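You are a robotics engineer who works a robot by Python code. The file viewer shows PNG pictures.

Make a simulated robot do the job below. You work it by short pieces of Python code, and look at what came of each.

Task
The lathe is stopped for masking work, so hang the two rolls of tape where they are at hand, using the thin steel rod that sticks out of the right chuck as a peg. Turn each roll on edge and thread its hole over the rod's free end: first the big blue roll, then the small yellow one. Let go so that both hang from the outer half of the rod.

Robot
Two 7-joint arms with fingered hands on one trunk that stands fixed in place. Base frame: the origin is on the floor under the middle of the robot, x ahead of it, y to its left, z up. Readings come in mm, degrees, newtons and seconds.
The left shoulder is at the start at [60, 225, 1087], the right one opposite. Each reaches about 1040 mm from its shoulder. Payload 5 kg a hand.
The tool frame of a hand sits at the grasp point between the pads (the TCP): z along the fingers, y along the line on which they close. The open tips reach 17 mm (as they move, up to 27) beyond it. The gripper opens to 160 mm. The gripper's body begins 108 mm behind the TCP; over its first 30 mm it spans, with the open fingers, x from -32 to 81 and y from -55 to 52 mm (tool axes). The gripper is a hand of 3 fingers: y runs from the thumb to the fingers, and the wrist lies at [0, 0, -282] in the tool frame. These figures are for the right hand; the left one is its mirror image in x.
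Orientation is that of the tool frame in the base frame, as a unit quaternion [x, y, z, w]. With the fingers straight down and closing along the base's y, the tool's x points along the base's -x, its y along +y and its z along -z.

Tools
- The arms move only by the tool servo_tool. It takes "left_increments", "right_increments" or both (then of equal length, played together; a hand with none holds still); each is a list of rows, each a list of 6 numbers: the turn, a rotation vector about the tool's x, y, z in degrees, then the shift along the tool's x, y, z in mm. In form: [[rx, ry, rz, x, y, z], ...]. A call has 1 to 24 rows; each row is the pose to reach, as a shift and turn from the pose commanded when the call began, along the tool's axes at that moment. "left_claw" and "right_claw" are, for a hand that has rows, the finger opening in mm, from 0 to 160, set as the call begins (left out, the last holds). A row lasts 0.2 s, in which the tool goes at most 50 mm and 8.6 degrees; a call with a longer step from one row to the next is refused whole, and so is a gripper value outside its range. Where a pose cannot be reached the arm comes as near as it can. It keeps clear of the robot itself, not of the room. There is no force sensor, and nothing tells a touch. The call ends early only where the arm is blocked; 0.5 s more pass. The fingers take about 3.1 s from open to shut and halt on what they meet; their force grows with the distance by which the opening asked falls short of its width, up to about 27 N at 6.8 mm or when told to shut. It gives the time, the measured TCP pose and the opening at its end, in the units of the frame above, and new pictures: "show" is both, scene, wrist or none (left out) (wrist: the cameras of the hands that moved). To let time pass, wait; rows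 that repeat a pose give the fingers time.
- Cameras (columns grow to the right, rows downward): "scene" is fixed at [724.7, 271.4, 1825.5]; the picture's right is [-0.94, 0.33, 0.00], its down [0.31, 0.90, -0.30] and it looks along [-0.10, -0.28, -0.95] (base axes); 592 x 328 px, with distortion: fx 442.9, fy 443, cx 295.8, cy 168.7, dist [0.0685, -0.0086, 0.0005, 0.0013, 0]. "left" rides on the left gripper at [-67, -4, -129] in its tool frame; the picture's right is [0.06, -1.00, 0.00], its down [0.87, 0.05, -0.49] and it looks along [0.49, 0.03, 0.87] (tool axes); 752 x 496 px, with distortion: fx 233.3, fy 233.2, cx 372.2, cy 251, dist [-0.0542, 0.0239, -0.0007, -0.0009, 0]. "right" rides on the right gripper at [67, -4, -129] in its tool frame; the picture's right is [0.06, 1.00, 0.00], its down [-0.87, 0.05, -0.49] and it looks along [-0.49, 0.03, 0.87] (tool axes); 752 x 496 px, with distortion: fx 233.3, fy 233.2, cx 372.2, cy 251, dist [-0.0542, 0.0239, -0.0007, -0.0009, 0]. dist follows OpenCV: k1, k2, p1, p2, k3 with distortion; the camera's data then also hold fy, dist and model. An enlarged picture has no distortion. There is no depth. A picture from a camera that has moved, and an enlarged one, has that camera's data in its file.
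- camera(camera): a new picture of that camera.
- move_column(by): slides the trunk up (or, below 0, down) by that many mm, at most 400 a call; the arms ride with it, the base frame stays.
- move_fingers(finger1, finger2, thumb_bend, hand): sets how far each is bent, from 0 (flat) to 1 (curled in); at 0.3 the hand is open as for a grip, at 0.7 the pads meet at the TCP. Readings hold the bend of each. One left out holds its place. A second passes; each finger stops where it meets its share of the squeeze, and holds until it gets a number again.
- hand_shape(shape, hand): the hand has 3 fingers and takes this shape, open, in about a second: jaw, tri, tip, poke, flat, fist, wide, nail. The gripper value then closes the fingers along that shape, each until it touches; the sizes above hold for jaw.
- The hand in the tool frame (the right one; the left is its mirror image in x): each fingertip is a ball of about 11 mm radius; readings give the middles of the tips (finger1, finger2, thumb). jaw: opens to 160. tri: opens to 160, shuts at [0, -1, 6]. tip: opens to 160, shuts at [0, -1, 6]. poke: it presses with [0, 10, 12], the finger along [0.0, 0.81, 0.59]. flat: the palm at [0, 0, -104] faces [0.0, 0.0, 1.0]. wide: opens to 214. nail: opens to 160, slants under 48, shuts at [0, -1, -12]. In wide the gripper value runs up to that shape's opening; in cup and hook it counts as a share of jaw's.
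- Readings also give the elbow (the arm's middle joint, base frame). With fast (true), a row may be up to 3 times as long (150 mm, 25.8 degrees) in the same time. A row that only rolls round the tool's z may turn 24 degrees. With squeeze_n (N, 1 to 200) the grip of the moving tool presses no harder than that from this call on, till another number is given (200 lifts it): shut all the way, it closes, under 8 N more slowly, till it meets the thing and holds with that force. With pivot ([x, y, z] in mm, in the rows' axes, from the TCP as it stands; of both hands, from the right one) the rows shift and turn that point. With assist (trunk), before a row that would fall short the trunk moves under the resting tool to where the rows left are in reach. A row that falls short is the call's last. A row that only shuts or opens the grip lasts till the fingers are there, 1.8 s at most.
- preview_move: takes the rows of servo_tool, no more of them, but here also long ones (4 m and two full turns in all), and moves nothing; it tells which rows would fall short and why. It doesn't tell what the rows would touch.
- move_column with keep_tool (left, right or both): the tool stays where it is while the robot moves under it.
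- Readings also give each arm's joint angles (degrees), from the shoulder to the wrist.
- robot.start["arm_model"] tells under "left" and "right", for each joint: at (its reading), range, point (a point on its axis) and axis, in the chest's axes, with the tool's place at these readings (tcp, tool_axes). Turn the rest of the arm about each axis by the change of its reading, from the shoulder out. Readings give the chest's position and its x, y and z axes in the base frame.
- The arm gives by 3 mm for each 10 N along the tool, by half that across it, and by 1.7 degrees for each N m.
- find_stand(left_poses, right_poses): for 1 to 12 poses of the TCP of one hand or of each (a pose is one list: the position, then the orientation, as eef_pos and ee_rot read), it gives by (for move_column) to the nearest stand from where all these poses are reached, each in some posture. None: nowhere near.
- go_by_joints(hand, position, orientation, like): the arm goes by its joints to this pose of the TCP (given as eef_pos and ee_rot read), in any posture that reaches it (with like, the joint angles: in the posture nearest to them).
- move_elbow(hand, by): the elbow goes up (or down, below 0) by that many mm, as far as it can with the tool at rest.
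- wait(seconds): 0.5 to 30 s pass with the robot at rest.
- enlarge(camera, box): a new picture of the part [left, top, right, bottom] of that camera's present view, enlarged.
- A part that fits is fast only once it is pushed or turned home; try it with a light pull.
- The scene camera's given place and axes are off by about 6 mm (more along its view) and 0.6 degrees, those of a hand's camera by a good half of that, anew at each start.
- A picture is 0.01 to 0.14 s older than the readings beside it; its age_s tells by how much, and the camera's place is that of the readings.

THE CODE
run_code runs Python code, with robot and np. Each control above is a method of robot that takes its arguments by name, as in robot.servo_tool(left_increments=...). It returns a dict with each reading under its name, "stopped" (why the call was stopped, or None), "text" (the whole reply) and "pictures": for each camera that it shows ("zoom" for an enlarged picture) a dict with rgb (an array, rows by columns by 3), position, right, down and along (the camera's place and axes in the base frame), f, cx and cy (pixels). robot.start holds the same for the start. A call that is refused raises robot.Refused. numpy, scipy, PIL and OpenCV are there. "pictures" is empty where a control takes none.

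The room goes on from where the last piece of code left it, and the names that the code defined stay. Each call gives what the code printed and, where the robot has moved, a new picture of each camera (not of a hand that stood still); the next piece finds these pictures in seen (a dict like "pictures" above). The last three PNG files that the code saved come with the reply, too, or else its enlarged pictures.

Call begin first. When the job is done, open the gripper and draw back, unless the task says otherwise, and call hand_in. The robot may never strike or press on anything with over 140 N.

Request:
begin()

```text
The code runs in /workdir/runs/start0.
t: 0.0
left_eef_pos: [469.1, 250.0, 1180.4]
left_ee_rot: [0.0, 1.0, 0.0, 0.0]
left_gripper_width: 159.7
left_shape: jaw
left_bend: [0.3, 0.3, 0.3]
left_fingertips: [[-14.9, 90.4, 5.9], [14.2, 91.8, 6.2], [-0.5, -91.9, 5.5]]
left_joint angles: [-11.5, 4.3, 3.1, 97.8, -50.8, 100.5, 76.7]
left_elbow: [128.0, 346.3, 1463.7]
right_eef_pos: [543.5, -222.8, 1201.7]
right_ee_rot: [0.0, 1.0, 0.0, 0.0]
right_gripper_width: 159.9
right_shape: jaw
right_bend: [0.3, 0.3, 0.3]
right_fingertips: [[15.3, 90.1, 7.0], [-14.8, 89.9, 7.0], [-0.1, -92.1, 5.3]]
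right_joint angles: [-6.8, 16.2, 12.0, 81.0, -57.4, 109.2, -105.2]
right_elbow: [205.5, -327.9, 1448.3]
trunk travel left (down, up): [-475.0, 115.0]
chest position: [-0.3, -0.6, 1086.6]
chest axes: [[1.0, -0.0002, -0.0001], [0.0002, 1.0, 0.0], [0.0001, 0.0, 1.0]]
at 0 s; pictures: scene, right, left
```

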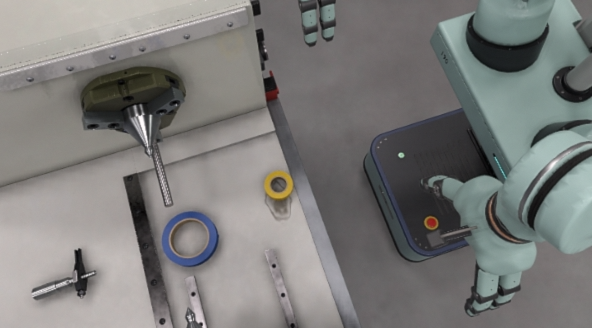

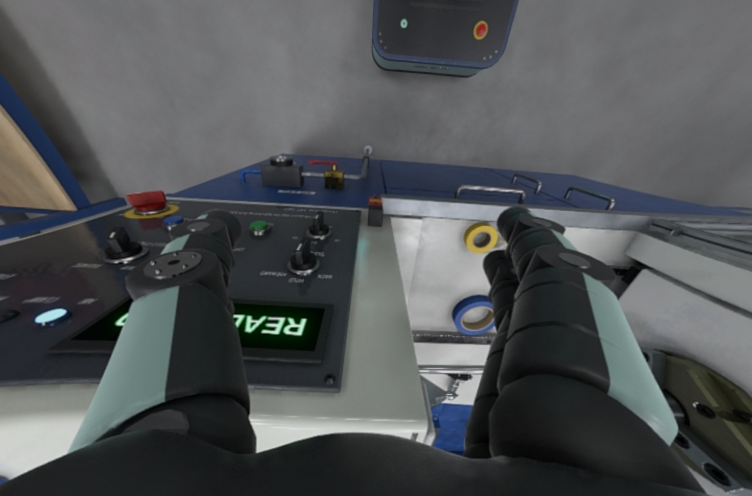

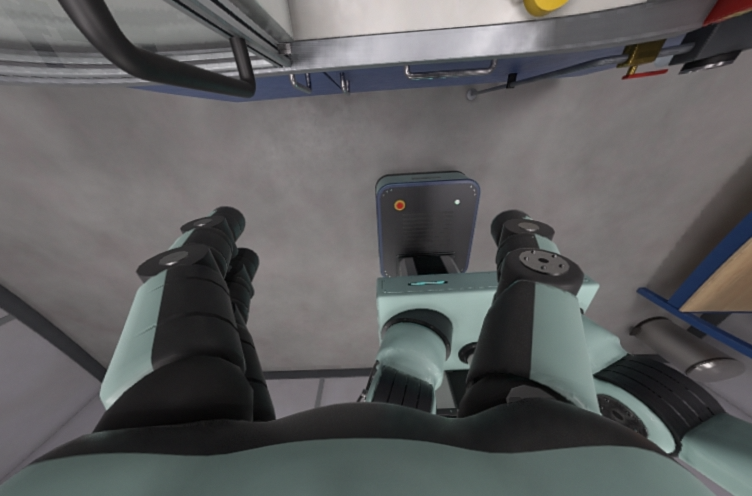

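```python
import numpy as np, cv2, json
from PIL import Image
print(robot.start.keys())
for k,v in robot.start['pictures'].items():
    print(k,{kk:vv for kk,vv in v.items() if kk!='rgb'})
print(robot.start['arm_model'])
r=robot.enlarge(camera='scene',box=[70,50,330,328])
print(r['text'])
print({kk:vv for kk,vv in r['pictures']['zoom'].items() if kk!='rgb'}, r['pictures']['zoom']['rgb'].shape)
z1=r['pictures']['zoom']
r=robot.enlarge(camera='scene',box=[140,150,320,290])
z2=r['pictures']['zoom']
r=robot.enlarge(camera='right',box=[400,180,600,420])
z3=r['pictures']['zoom']
```

```text
dict_keys(['stopped', 'text', 't', 'left_eef_pos', 'left_ee_rot', 'left_gripper_width', 'left_shape', 'left_bend', 'left_fingertips', 'left_joint angles', 'left_elbow', 'right_eef_pos', 'right_ee_rot', 'right_gripper_width', 'right_shape', 'right_bend', 'right_fingertips', 'right_joint angles', 'right_elbow', 'trunk travel left (down, up)', 'chest position', 'chest axes', 'pictures', 'arm_model'])
scene {'position': array([ 724.7,  271.4, 1825.5]), 'right': array([-0.9447,  0.3278,  0.    ]), 'down': array([ 0.3127,  0.9013, -0.2996]), 'along': array([-0.0982, -0.2831, -0.9541]), 'f': 442.9, 'cx': 295.8, 'cy': 168.7, 'fy': 443.0, 'dist': array([ 0.0685, -0.0086,  0.0005,  0.0013,  0.    ]), 'model': 'radial', 'age_s': 0.044}
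right {'position': array([ 475.6, -227.2, 1331.6]), 'right': array([-0.0611,  0.9981,  0.0014]), 'down': array([0.8692, 0.0525, 0.4916]), 'along': array([ 0.4906,  0.0312, -0.8708]), 'f': 233.3, 'cx': 372.2, 'cy': 251.0, 'fy': 233.2, 'dist': array([-0.0542,  0.0239, -0.0007, -0.0009,  0.    ]), 'model': 'radial', 'age_s': 0.036}
left {'position': array([ 535.9,  245.2, 1309.3]), 'right': array([-6.20e-02, -9.98e-01, -7.00e-04]), 'down': array([-0.8689,  0.0536,  0.4921]), 'along': array([-0.4911,  0.0312, -0.8705]), 'f': 233.3, 'cx': 372.2, 'cy': 251.0, 'fy': 233.2, 'dist': array([-0.0542,  0.0239, -0.0007, -0.0009,  0.    ]), 'model': 'radial', 'age_s': 0.026}
{'left': {'at': [-11.5, 4.31, 3.05, 97.84, -50.78, 100.53, 76.74], 'range': [[-129.0, 129.0], [-84.0, 118.0], [-147.0, 147.0], [2.0, 147.0], [-164.0, 164.0], [-164.0, 164.0], [-172.0, 172.0]], 'point': [[59.9, 166.2, -160.3], [59.9, 224.8, 0.1], [68.8, 264.3, 113.6], [127.0, 346.3, 379.0], [242.0, 323.2, 402.6], [469.3, 250.3, 375.4], [469.3, 250.3, 305.4]], 'axis': [[-0.0001, 0.3429, 0.9394], [0.1995, 0.9205, -0.336], [-0.0736, -0.3278, -0.9419], [0.2512, 0.9079, -0.3356], [-0.9461, 0.3036, 0.1131], [-0.1984, 0.8429, 0.5001], [-0.0001, 0.0001, 1.0]], 'slides': [False, False, False, False, False, False, False], 'tcp': [469.3, 250.3, 93.7], 'tool_axes': [[-1.0, 0.0003, -0.0001], [0.0003, 1.0, -0.0001], [0.0001, -0.0001, -1.0]]}, 'right': {'at': [-6.84, 16.15, 11.98, 81.05, -57.36, 109.23, -105.16], 'range': [[-129.0, 129.0], [-84.0, 118.0], [-147.0, 147.0], [2.0, 147.0], [-164.0, 164.0], [-164.0, 164.0], [-172.0, 172.0]], 'point': [[59.9, -166.3, -160.3], [59.9, -224.8, 0.1], [93.2, -260.8, 110.2], [206.2, -329.4, 361.4], [317.6, -304.7, 397.1], [543.5, -222.8, 396.5], [543.5, -222.7, 326.5]], 'axis': [[0.0001, 0.3429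, -0.9394], [-0.1192, 0.9327, 0.3405], [0.2762, -0.2982, 0.9137], [-0.3145, 0.8703, 0.3791], [0.9401, 0.3409, -0.0026], [0.2275, 0.8362, -0.4991], [0.0001, 0.0013, -1.0]], 'slides': [False, False, False, False, False, False, False], 'tcp': [543.5, -222.4, 114.7], 'tool_axes': [[-1.0, 0.0011, -0.0001], [0.0011, 1.0, 0.0013], [0.0001, 0.0013, -1.0]]}}
1.19 times; it has an f, cx and cy of its own
{'position': array([ 724.7,  271.4, 1825.5]), 'right': array([-0.9447,  0.3278,  0.    ]), 'down': array([ 0.3127,  0.9013, -0.2996]), 'along': array([-0.0982, -0.2831, -0.9541]), 'f': 527.0, 'cx': 359.8, 'cy': 140.4, 'age_s': 0.044} (328, 592, 3)
at 0 s; pictures: 002_zoom.png, 003_zoom.png, 004_zoom.png
```

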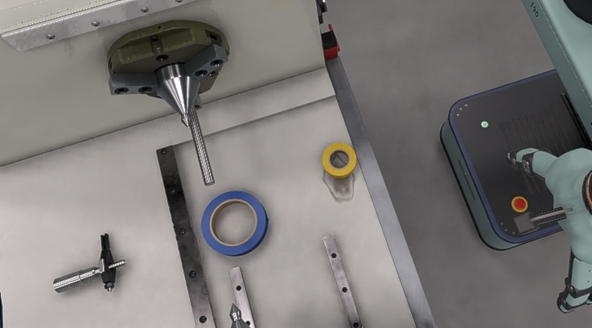

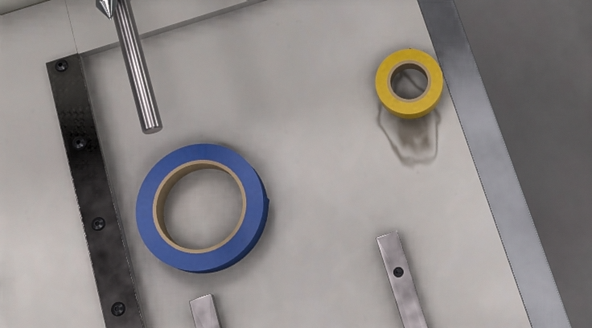

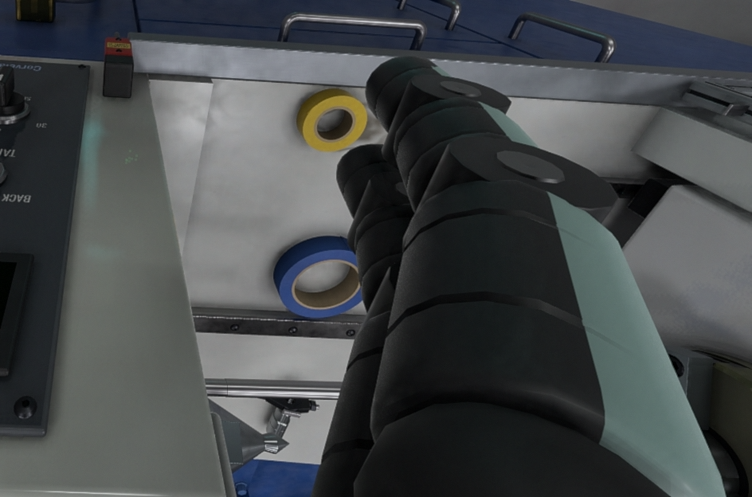

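```python
from scipy.spatial.transform import Rotation as Rot
def ray(c,u,v):
    fy=c.get('fy',c['f'])
    if 'dist' in c and c['dist'] is not None:
        K=np.array([[c['f'],0,c['cx']],[0,fy,c['cy']],[0,0,1]])
        p=cv2.undistortPointsIter(np.array([[[u,v]]],float),K,np.array(c['dist'],float),None,None,(3,100,1e-9))[0,0]
    else:
        p=[(u-c['cx'])/c['f'],(v-c['cy'])/fy]
    d=np.array(c['along'])+p[0]*np.array(c['right'])+p[1]*np.array(c['down'])
    return np.array(c['position'],float),d/np.linalg.norm(d)
def proj(c,P):
    P=np.atleast_2d(np.array(P,float))-c['position']
    x=P@c['right'];y=P@c['down'];z=P@c['along']
    x=x/z;y=y/z
    if 'dist' in c and c['dist'] is not None:
        k1,k2,p1,p2,k3=c['dist'];r2=x*x+y*y;s=1+k1*r2+k2*r2*r2+k3*r2**3
        x,y=x*s+2*p1*x*y+p2*(r2+2*x*x),y*s+p1*(r2+2*y*y)+2*p2*x*y
    return np.stack([x*c['f']+c['cx'],y*c.get('fy',c['f'])+c['cy']],1)
def tri(*obs):
    A=np.zeros((3,3));b=np.zeros(3);R=[]
    for c,u,v in obs:
        o,d=ray(c,u,v);M=np.eye(3)-np.outer(d,d);A+=M;b+=M@o;R.append((o,M))
    P=np.linalg.solve(A,b)
    return P.round(1),[round(float(np.linalg.norm(M@(P-o))),1) for o,M in R]
def onz(c,u,v,z):
    o,d=ray(c,u,v);return (o+d*(z-o[2])/d[2]).round(1)
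S0=robot.start['pictures']
print('yellow',tri((z2,409,80),(z3,334,123)))
print('blue',tri((z2,199,206),(z3,326,283)))
print('yellow',tri((S0['scene'],279,184),(S0['right'],482,239)))
a=robot.enlarge(camera='right',box=[400,330,520,440])['pictures']['zoom']
b=robot.enlarge(camera='scene',box=[80,70,220,220])['pictures']['zoom']
c=robot.enlarge(camera='right',box=[540,190,752,496])['pictures']['zoom']
```

```text
yellow (array([676.9,  16.5, 898.7]), [0.8, 0.8])
blue (array([888.9,  66.6, 909.6]), [2.4, 2.4])
yellow (array([675.9,  16.8, 898.8]), [0.9, 0.9])
at 0 s; pictures: 005_zoom.png, 006_zoom.png, 007_zoom.png
```

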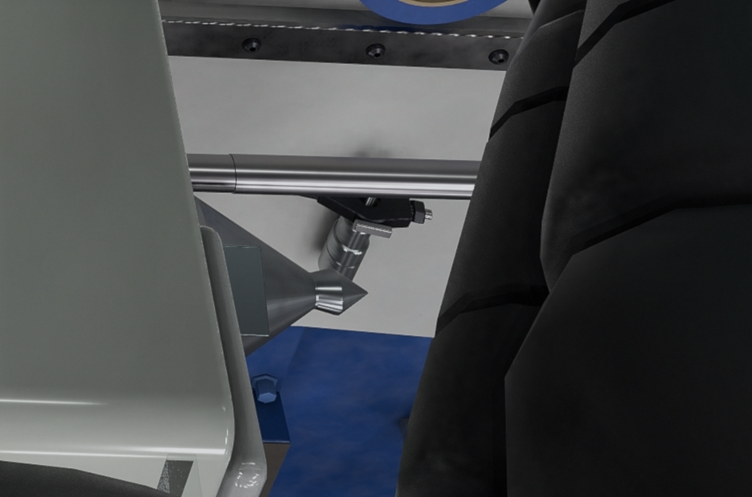

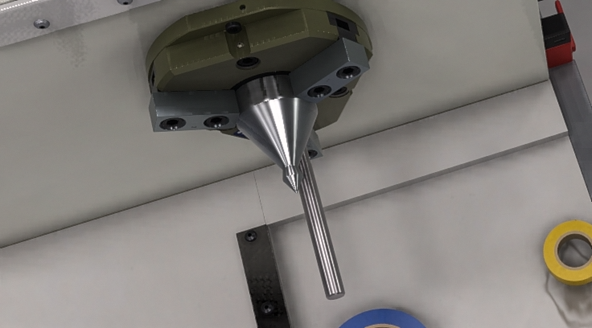

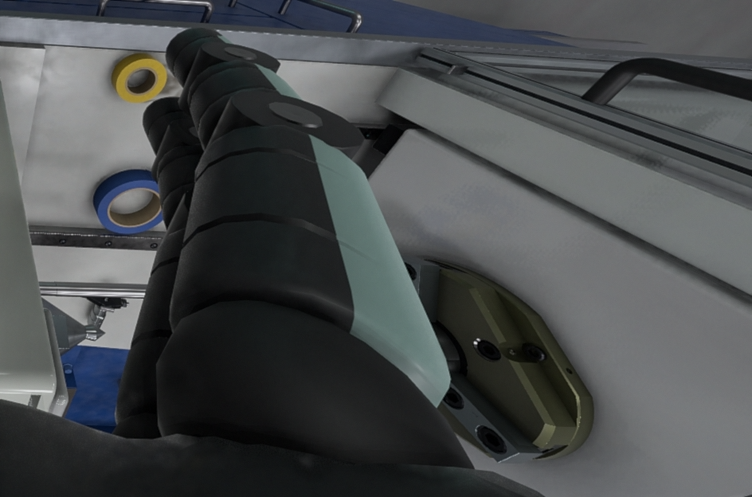

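```python
print('handle base',tri((c,592,99),(S0['left'],237,39)))
print('handle bend',tri((c,633,67),(S0['left'],247,88)))
print('yellow',tri((z2,409,80),(z3,334,123),(S0['left'],547,-3)))
print('cone tip',tri((a,367,293),(b,297,192)))
print('red switch', tri((S0['scene'],271,85),(S0['right'],375,203)))
for z in (1000,1050,1100): print(z,onz(b,335,295,z),onz(a,234,173,z))
d=robot.enlarge(camera='left',box=[0,0,376,248])['pictures']['zoom']
e=robot.enlarge(camera='left',box=[376,0,752,248])['pictures']['zoom']
f=robot.enlarge(camera='scene',box=[180,0,380,140])['pictures']['zoom']
```

```text
handle base (array([ 608.9,  364. , 1034.5]), [0.9, 0.9])
handle bend (array([ 573.5,  365.8, 1037. ]), [0.6, 0.6])
yellow (array([671.2,  15.1, 897.1]), [5.2, 6.5, 11.2])
cone tip (array([ 880.6,  -46.1, 1105.9]), [5.3, 5.3])
red switch (array([ 615.5, -213.9,  898.7]), [1.9, 1.9])
1000 [ 890.8   15.6 1000. ] [ 971.2  -64.1 1000. ]
1050 [ 880.8   31.1 1050. ] [ 896.4  -88.7 1050. ]
1100 [ 870.7   46.6 1100. ] [ 821.7 -113.3 1100. ]
at 0 s; pictures: 008_zoom.png, 009_zoom.png, 010_zoom.png
```

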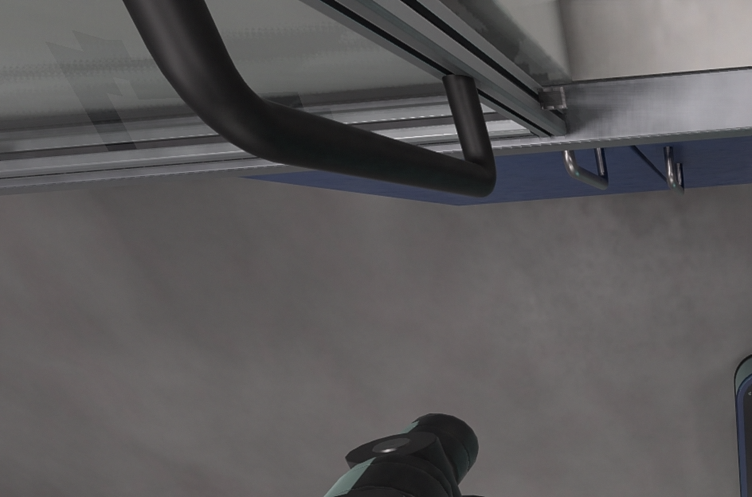

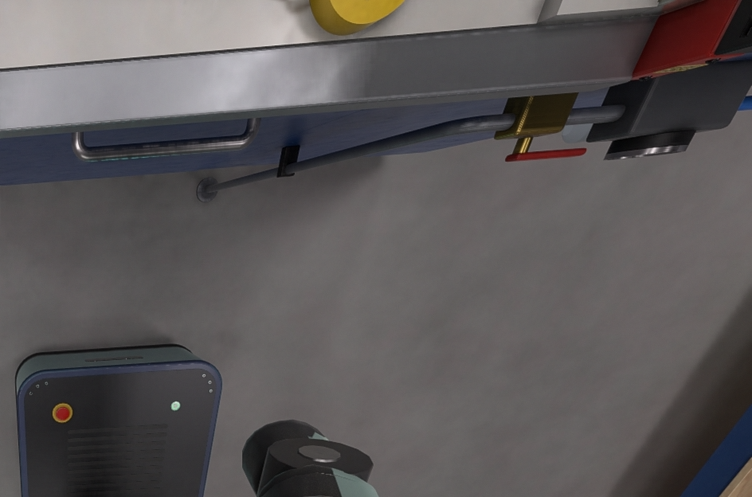

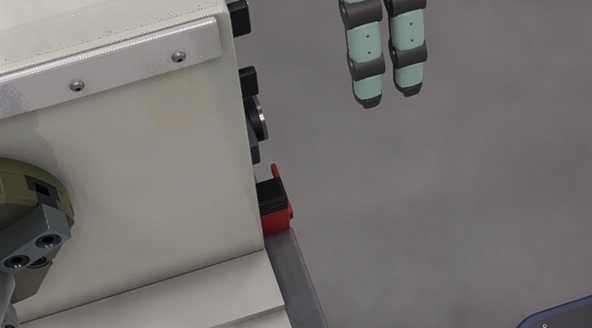

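```python
state=dict(robot.start)
def upd(r):
    for k,v in r.items():
        if k not in('pictures',): state[k]=v
    return r
def pose(h):
    return np.array(state[h+'_eef_pos'],float),Rot.from_quat(state[h+'_ee_rot'])
def frame(z,y):
    z=np.array(z,float);z/=np.linalg.norm(z);y=np.array(y,float);y-=z*(y@z);y/=np.linalg.norm(y)
    return Rot.from_matrix(np.stack([np.cross(y,z),y,z],1))
def rows_to(h,P,R=None,step=35,astep=7,start=None):
    p0,R0=start or pose(h)
    if R is None:R=R0
    dv=R0.inv().apply(np.array(P,float)-p0);rv=(R0.inv()*R).as_rotvec(degrees=True)
    n=max(1,int(np.ceil(max(np.linalg.norm(dv)/step,np.linalg.norm(rv)/astep))))
    return [list(rv*i/n)+list(dv*i/n) for i in range(1,n+1)]
def rep(h):
    p,R=pose(h);M=R.as_matrix()
    print(h,'t',state['t'],'p',p,'y',M[:,1].round(3),'z',M[:,2].round(3),'w',state[h+'_gripper_width'],'j',state[h+'_joint angles'],'elb',state[h+'_elbow'],'chest',state['chest position'][2])
def go(h,P,R=None,step=35,astep=7,claw=None,show='none',quiet=False,**kw):
    if R is None:R=pose(h)[1]
    while True:
        rows=rows_to(h,P,R,step,astep)
        a={h+'_increments':[[float(x) for x in r] for r in rows[:24]]}
        if claw is not None:a[h+'_claw']=claw
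        last=len(rows)<=24
        r=upd(robot.servo_tool(show=show if last else 'none',**a,**kw))
        if r['stopped']: print('STOPPED',r['stopped'],r['text']);break
        if last:break
    if not quiet:rep(h)
    return r
def prev(h,P,R=None):
    rows=rows_to(h,P,R,35,7)
    if len(rows)>24: rows=[rows[int(round((i+1)*len(rows)/24))-1] for i in range(24)]
    r=robot.preview_move(**{h+'_increments':[[float(x) for x in r] for r in rows]});print(r['text']);return r
r=go('left',[440,150,1200])
p,R=pose('left')
Rt=R*Rot.from_rotvec([0,0,90],degrees=True)
prev('left',p,Rt)
Rt=R*Rot.from_rotvec([0,0,-90],degrees=True)
prev('left',p,Rt)
```

```text
left t 1.3 p [ 440.   150.6 1199.5] y [0.    1.    0.002] z [ 0.     0.002 -1.   ] w 159.7 j [-19.7, 6.0, 9.5, 98.7, -51.1, 103.7, 89.9] elb [132.3, 327.7, 1470.5] chest 1086.6
every row is in reach
left fingertips at the last pose, as now bent (base frame): [[531.0, 135.0, 1194.0], [531.0, 165.0, 1194.0], [348.0, 150.0, 1195.0]]
every row is in reach
left fingertips at the last pose, as now bent (base frame): [[349.0, 165.0, 1194.0], [349.0, 135.0, 1194.0], [532.0, 150.0, 1195.0]]
at 1 s; pictures: scene, left
```

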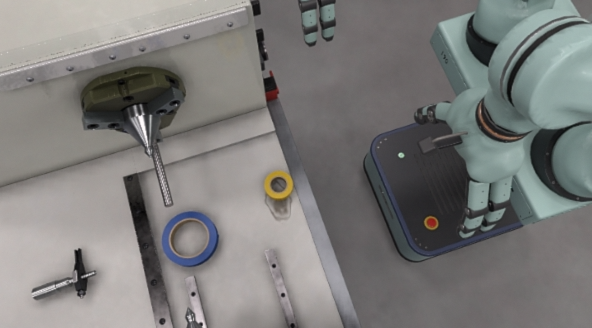

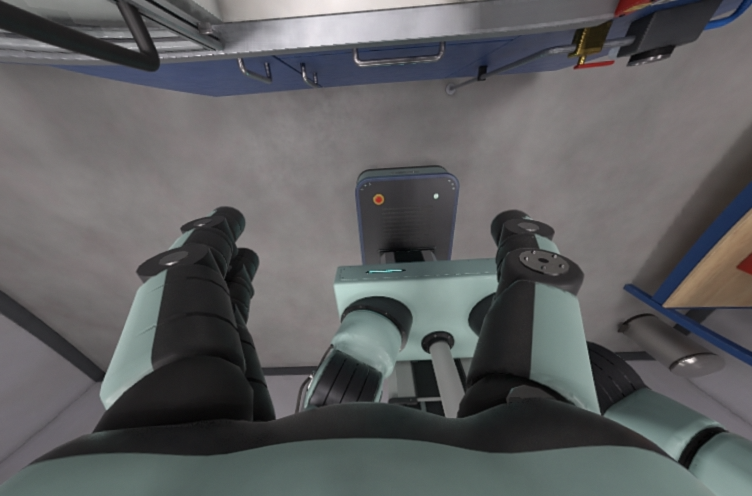

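```python
Rt=frame([np.cos(np.radians(10)),0,-np.sin(np.radians(10))],[0,1,0])
r=prev('left',[590,130,1270],Rt)
if 'every row is in reach' in r['text']:
    r=go('left',[590,130,1270],Rt)
```

```text
every row is in reach
left fingertips at the last pose, as now bent (base frame): [[599.0, 221.0, 1284.0], [594.0, 221.0, 1255.0], [595.0, 38.0, 1270.0]]
left t 8.5 p [ 590.1  130.5 1269.9] y [0. 1. 0.] z [ 0.984  0.    -0.176] w 159.7 j [-117.6, 34.0, -104.2, 136.2, 24.3, -25.5, 94.4] elb [-8.6, 143.6, 1475.5] chest 1086.7
at 8 s; pictures: scene, left
```

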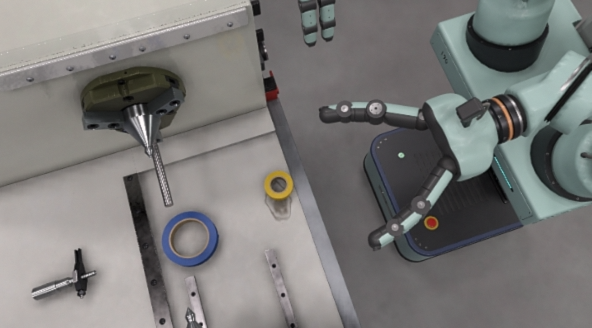

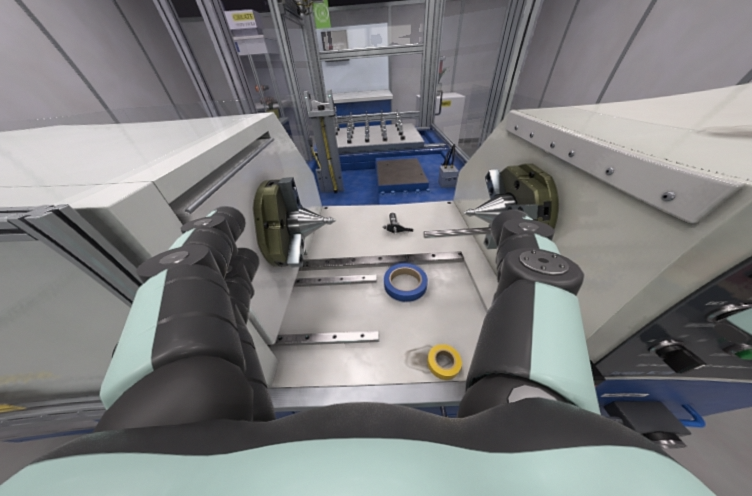

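```python
L1=seen['left']
l1a=robot.enlarge(camera='left',box=[400,160,560,265])['pictures']['zoom']
l1b=robot.enlarge(camera='left',box=[330,250,520,390])['pictures']['zoom']
l1c=robot.enlarge(camera='left',box=[230,160,400,290])['pictures']['zoom']
print(L1['position'],L1['along'])
```

```text
[ 472.9  124.8 1360.4] [ 0.7704  0.032  -0.6368]
at 8 s; pictures: 018_zoom.png, 019_zoom.png, 020_zoom.png
```

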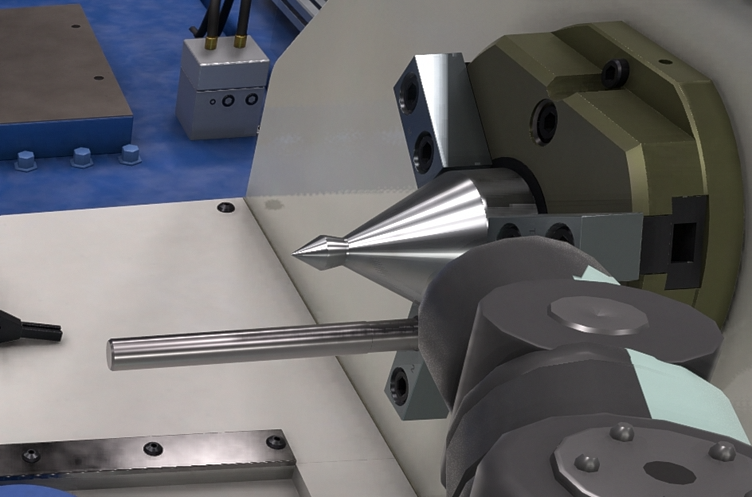

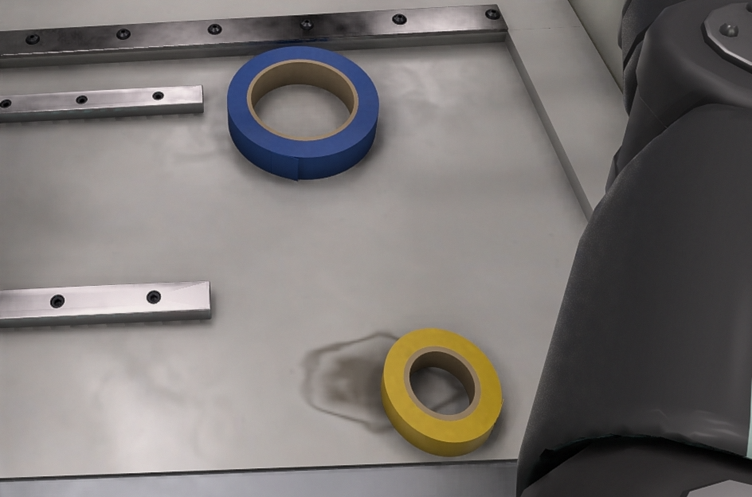

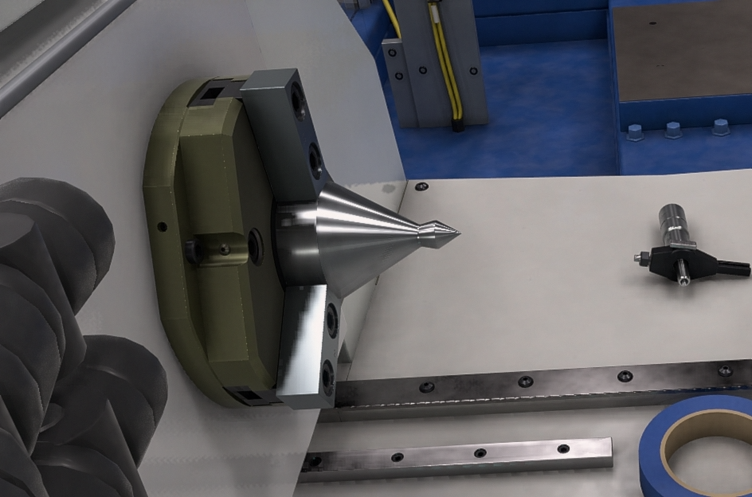

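```python
print('rod tip',tri((l1a,110,355),(b,335,295)))
print('r cone',tri((l1a,292,254),(b,297,192)), tri((l1a,292,254),(a,367,293)))
print('l cone',tri((l1c,461,233),(S0['scene'],188,307)))
print('yellow',tri((z2,409,80),(l1b,442,384)),tri((z3,334,123),(l1b,442,384)))
print('blue',tri((z2,199,206),(l1b,303,100)),tri((z3,326,283),(l1b,303,100)))
print('rail screw',tri((z2,398,272),(l1b,153,297)),tri((z2,62,66),(l1b,492,14)),tri((z2,79,143),(l1b,400,19)),tri((z2,98,224),(l1b,307,24)))
sb=robot.enlarge(camera='scene',box=[135,205,245,270])['pictures']['zoom']
sy=robot.enlarge(camera='scene',box=[230,160,330,215])['pictures']['zoom']
sl=robot.enlarge(camera='scene',box=[140,260,260,328])['pictures']['zoom']
```

```text
rod tip (array([ 878.7,   30.9, 1060.9]), [3.4, 3.4])
r cone (array([ 875.5,  -42.8, 1112.4]), [4.0, 4.0]) (array([ 883.2,  -50.1, 1108.5]), [0.2, 0.2])
l cone (array([ 880.3,  212. , 1109.1]), [2.3, 2.3])
yellow (array([677. ,  15.4, 910.9]), [4.7, 4.7]) (array([675.4,  10.5, 909.8]), [2.6, 2.6])
blue (array([886.1,  65.9, 918.3]), [4.2, 4.2]) (array([887.1,  61.6, 916.2]), [1.7, 1.7])
rail screw (array([741.4, 175.2, 900.9]), [3.5, 3.5]) (array([968.9, -96.9, 920.9]), [4.6, 4.6]) (array([971.6, -23.4, 918.1]), [4.6, 4.6]) (array([973. ,  52. , 916.6]), [4.1, 4.1])
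at 8 s; pictures: 021_zoom.png, 022_zoom.png, 023_zoom.png
```

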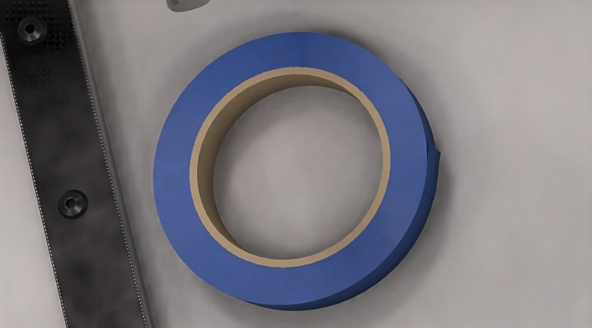

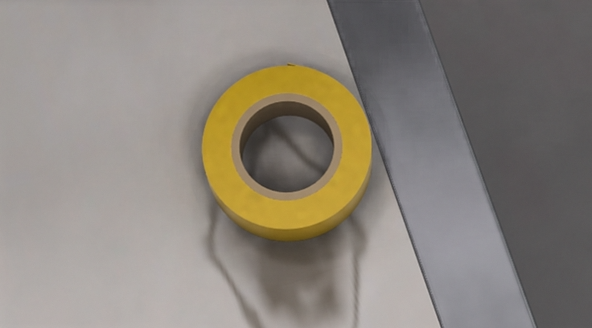

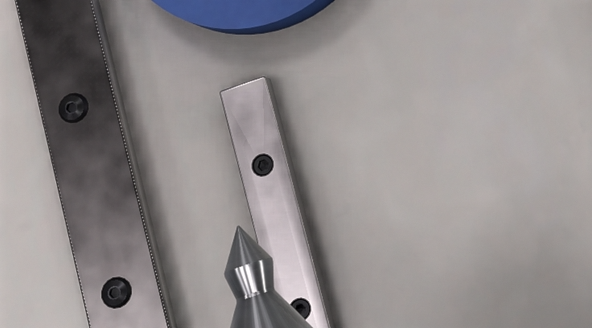

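```python
def circ(c,pts,z):
    P=np.array([onz(c,u,v,z)[:2] for u,v in pts]);A=np.c_[2*P,np.ones(len(P))];s=np.linalg.lstsq(A,(P**2).sum(1),rcond=None)[0]
    return s[:2].round(1),round(2*np.sqrt(s[2]+s[0]**2+s[1]**2),1)
print('blue OD',circ(sb,[(153,178),(300,32),(428,160),(280,305)],915),'ID',circ(sb,[(197,170),(295,74),(383,160),(285,259)],915))
print('yel OD',circ(sy,[(202,147),(288,66),(372,147),(287,229)],909),'ID',circ(sy,[(240,147),(288,101),(334,147),(287,192)],909))
r=go('left',[540,130,1270])
for sh in ('tip','tri','nail','jaw'):
    r=upd(robot.hand_shape(shape=sh,hand='left'));print(sh,r['left_fingertips'],r['left_bend'],r['left_gripper_width'])
    r=upd(robot.servo_tool(left_increments=[[0]*6]*2,left_claw=65,show='both'))
    r=upd(robot.wait(seconds=1))
    print(sh,r['left_fingertips'],r['left_bend'],r['left_gripper_width'])
    im=robot.camera(camera='left')['pictures']['left']['rgb'];im2=robot.enlarge(camera='scene',box=[330,60,592,230])['pictures']['zoom']['rgb']
    o=np.zeros((496,752+592,3),np.uint8);o[:,:752]=im;o[:328,752:]=im2
    if sh!='nail':Image.fromarray(o).save(f'sh_{sh}.png')
```

```text
blue OD (array([885.5,  69.8]), np.float64(111.0)) ID (array([885.6,  69.5]), np.float64(75.2))
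yel OD (array([677.1,  21. ]), np.float64(61.4)) ID (array([677. ,  20.8]), np.float64(34.1))
left t 9.3 p [ 539.6  128.9 1271.4] y [-0.002  1.    -0.001] z [ 0.984  0.001 -0.176] w 159.7 j [-129.6, 38.6, -113.6, 142.1, 23.0, -22.5, 95.8] elb [-60.4, 144.4, 1460.0] chest 1086.3
tip [[-14.9, 90.4, 5.9], [14.2, 91.8, 6.2], [-0.5, -91.9, 5.5]] [0.3, 0.3, 0.3] 159.7
tip [[-15.0, 43.2, 6.4], [15.1, 43.7, 5.9], [-0.2, -44.3, 4.9]] [0.54, 0.54, 0.54] 64.9
tri [[-15.3, 89.1, 6.9], [14.6, 88.9, 7.2], [-0.2, -90.9, 6.0]] [0.31, 0.31, 0.31] 159.9
tri [[-14.4, 42.8, 5.4], [14.8, 43.4, 6.0], [0.5, -43.2, 4.6]] [0.54, 0.54, 0.54] 64.9
nail [[-15.4, 89.2, 6.9], [15.2, 88.5, 6.9], [0.2, -90.6, 5.3]] [0.31, 0.31, 0.31] 159.9
nail [[-14.8, 43.1, 0.5], [14.8, 42.5, 0.9], [-0.2, -43.6, 0.3]] [0.55, 0.55, 0.47] 64.6
jaw [[-15.2, 89.0, 7.0], [15.0, 89.0, 7.2], [0.3, -90.4, 5.7]] [0.31, 0.31, 0.32] 159.3
jaw [[-15.1, 43.7, 6.0], [15.5, 42.5, 6.3], [-0.1, -45.2, 4.9]] [0.54, 0.54, 0.53] 65.6
at 27 s; pictures: scene, left, sh_tip.png, sh_tri.png, sh_jaw.png
```

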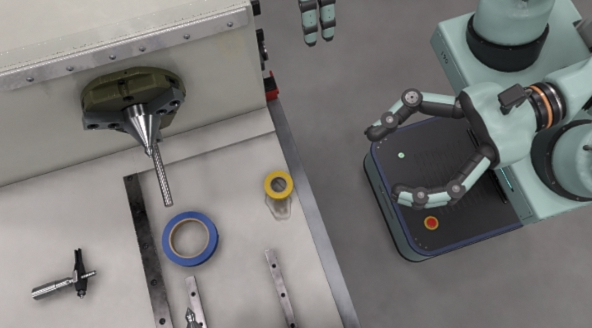

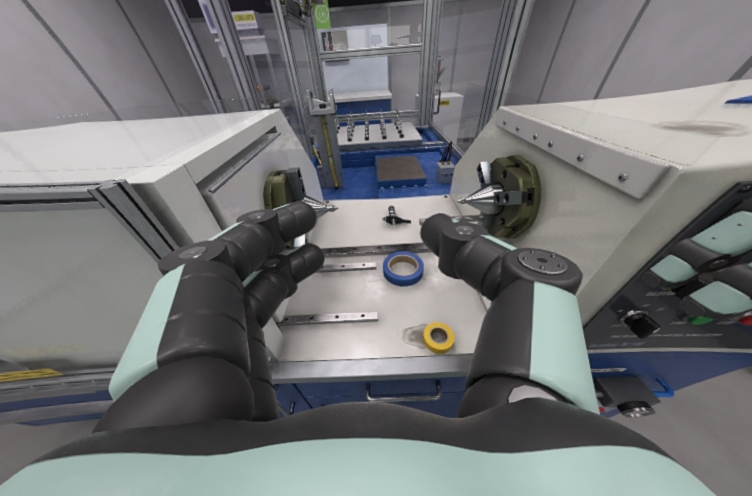

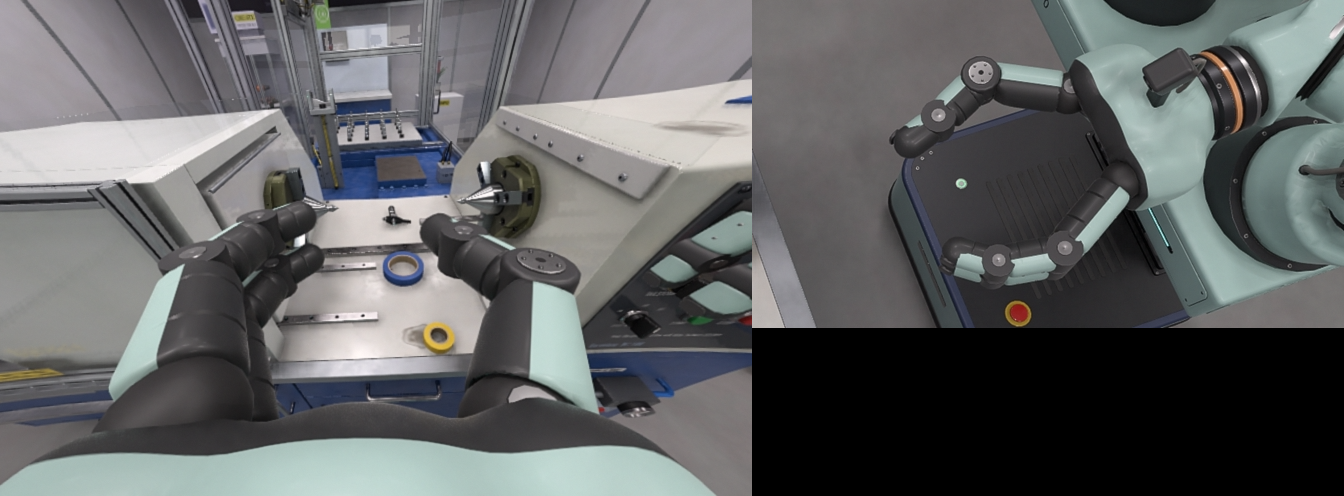

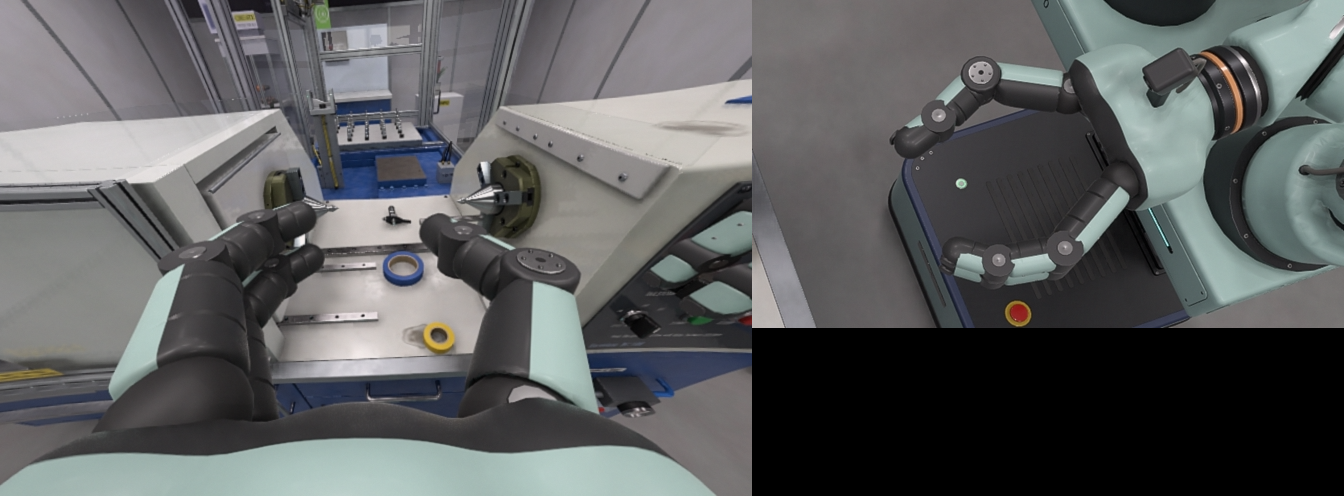

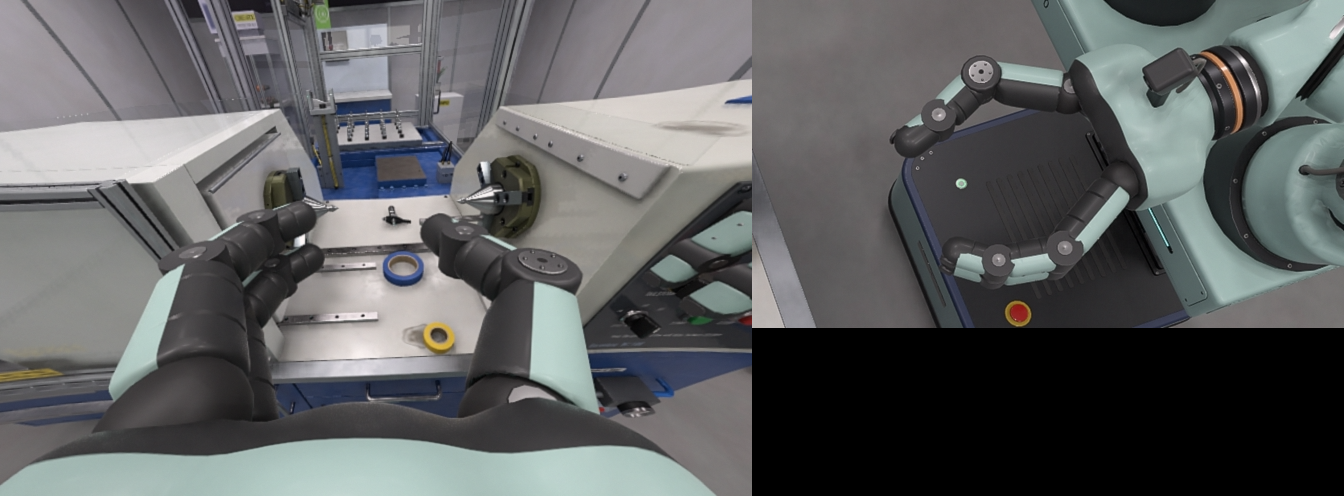

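```python
AM=robot.start['arm_model']
def fk(h,q,chest=None):
    m=AM[h];chest=np.array(state['chest position'] if chest is None else chest,float)
    T=np.eye(4);pts=[];axs=[]
    for i in range(7):
        p=np.array(m['point'][i]);a=np.array(m['axis'][i]);a=a/np.linalg.norm(a)
        pts.append(T[:3,:3]@p+T[:3,3]+chest);axs.append(T[:3,:3]@a)
        R=Rot.from_rotvec(a*np.radians(q[i]-m['at'][i])).as_matrix()
        Ti=np.eye(4);Ti[:3,:3]=R;Ti[:3,3]=p-R@p;T=T@Ti
    return T[:3,:3]@np.array(m['tcp'])+T[:3,3]+chest,Rot.from_matrix(T[:3,:3]@np.array(m['tool_axes']).T),np.array(pts),np.array(axs)
p,R,pts,axs=fk('left',state['left_joint angles']);print(p,R.as_quat(),state['left_eef_pos'],state['left_ee_rot']);print(pts.round(0))
def pitch(d,yaw=0):
    return Rot.from_euler('z',yaw,degrees=True)*frame([np.cos(np.radians(d)),0,-np.sin(np.radians(d))],[0,1,0])
r=go('left',[690,130,1200],pitch(10),claw=160)
robot.wait(seconds=1.5)
V2=robot.camera(camera='left')['pictures']['left']
v2a=robot.enlarge(camera='left',box=[380,130,600,275])['pictures']['zoom']
v2b=robot.enlarge(camera='left',box=[330,260,520,400])['pictures']['zoom']
v2c=robot.enlarge(camera='left',box=[150,130,370,275])['pictures']['zoom']
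```

```text
[ 538.47061165  129.53400969 1270.43780259] [2.39920601e-04 7.66346640e-01 9.67324325e-05 6.42427242e-01] [539.9, 129.0, 1271.7] [0.0, 0.766, 0.0, 0.642]
[[  60.  166.  926.]
 [  60.  225. 1086.]
 [  12.  203. 1195.]
 [ -65.  141. 1461.]
 [  52.  129. 1438.]
 [ 261.  130. 1320.]
 [ 330.  130. 1307.]]
left t 28.6 p [ 689.   131.1 1198.9] y [-0.001  1.     0.002] z [ 0.985  0.002 -0.173] w 145.0 j [-81.5, 35.8, -74.9, 128.8, 20.3, -40.0, 107.9] elb [133.0, 116.3, 1469.5] chest 1085.8
at 30 s; pictures: scene, left, 049_zoom.png, 050_zoom.png, 051_zoom.png
```

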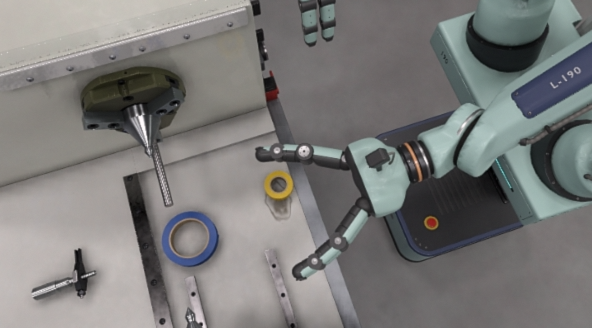

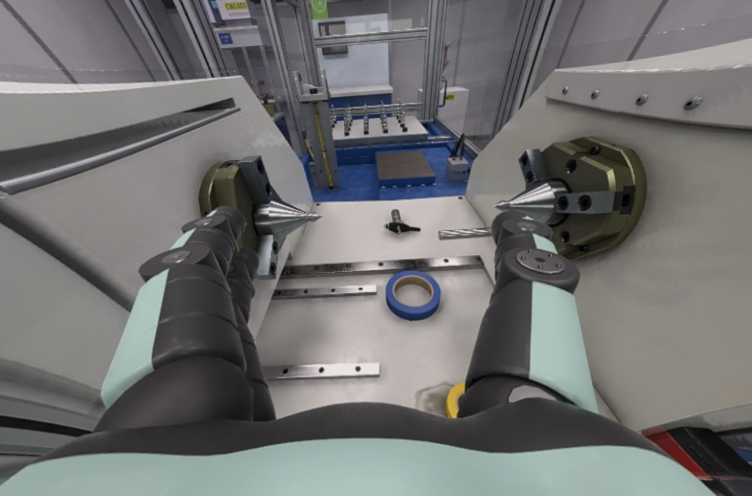

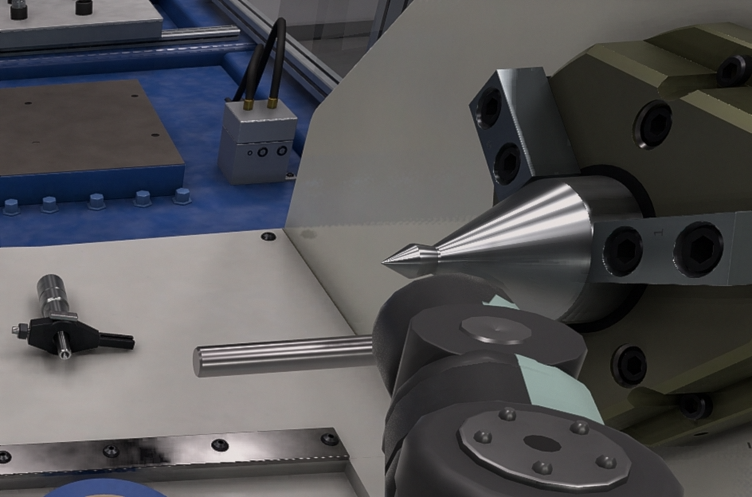

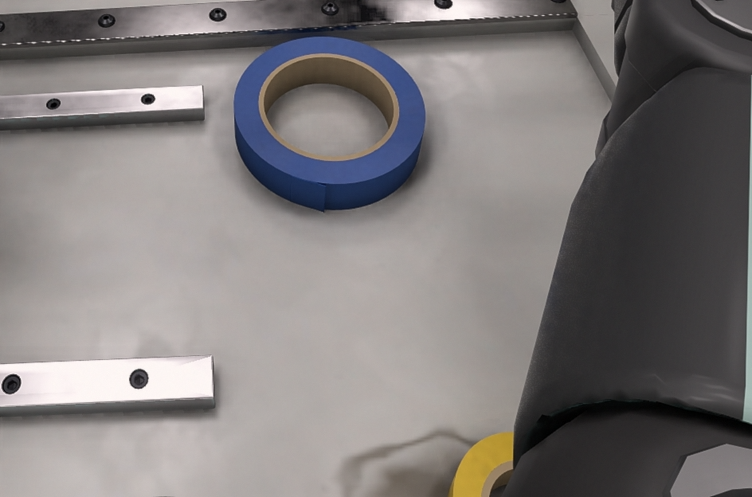

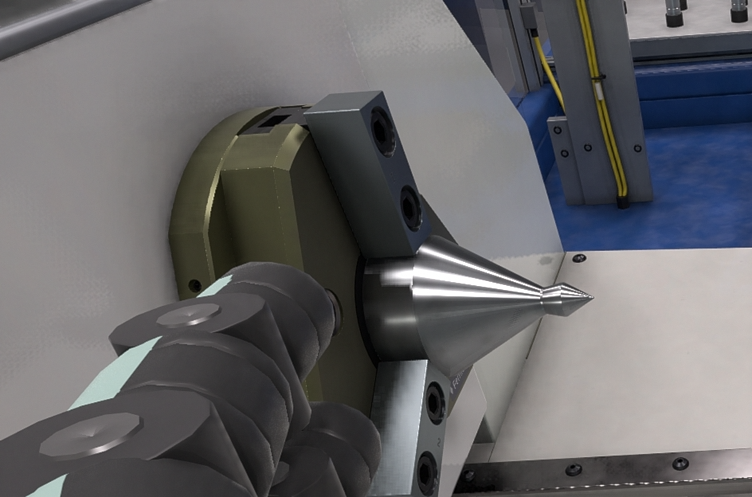

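```python
r=prev('left',[730,20,1060],pitch(0))
r=go('left',[730,20,1060],pitch(0))
robot.wait(seconds=0.5)
V3=robot.camera(camera='left')['pictures']['left']
v3a=robot.enlarge(camera='left',box=[330,110,590,282])['pictures']['zoom']
v3b=robot.enlarge(camera='left',box=[230,240,450,385])['pictures']['zoom']
v3c=robot.enlarge(camera='left',box=[0,90,300,288])['pictures']['zoom']
```

```text
every row is in reach
left fingertips at the last pose, as now bent (base frame): [[738.0, 109.0, 1075.0], [738.0, 109.0, 1045.0], [736.0, -74.0, 1061.0]]
left t 31.9 p [ 729.8   20.9 1060.4] y [ 0.001  1.    -0.004] z [ 1.    -0.001  0.003] w 159.8 j [-68.6, 67.5, -54.8, 121.4, 48.7, -67.3, 127.5] elb [226.8, -51.6, 1328.3] chest 1086.0
at 32 s; pictures: scene, left, 057_zoom.png, 058_zoom.png, 059_zoom.png
```

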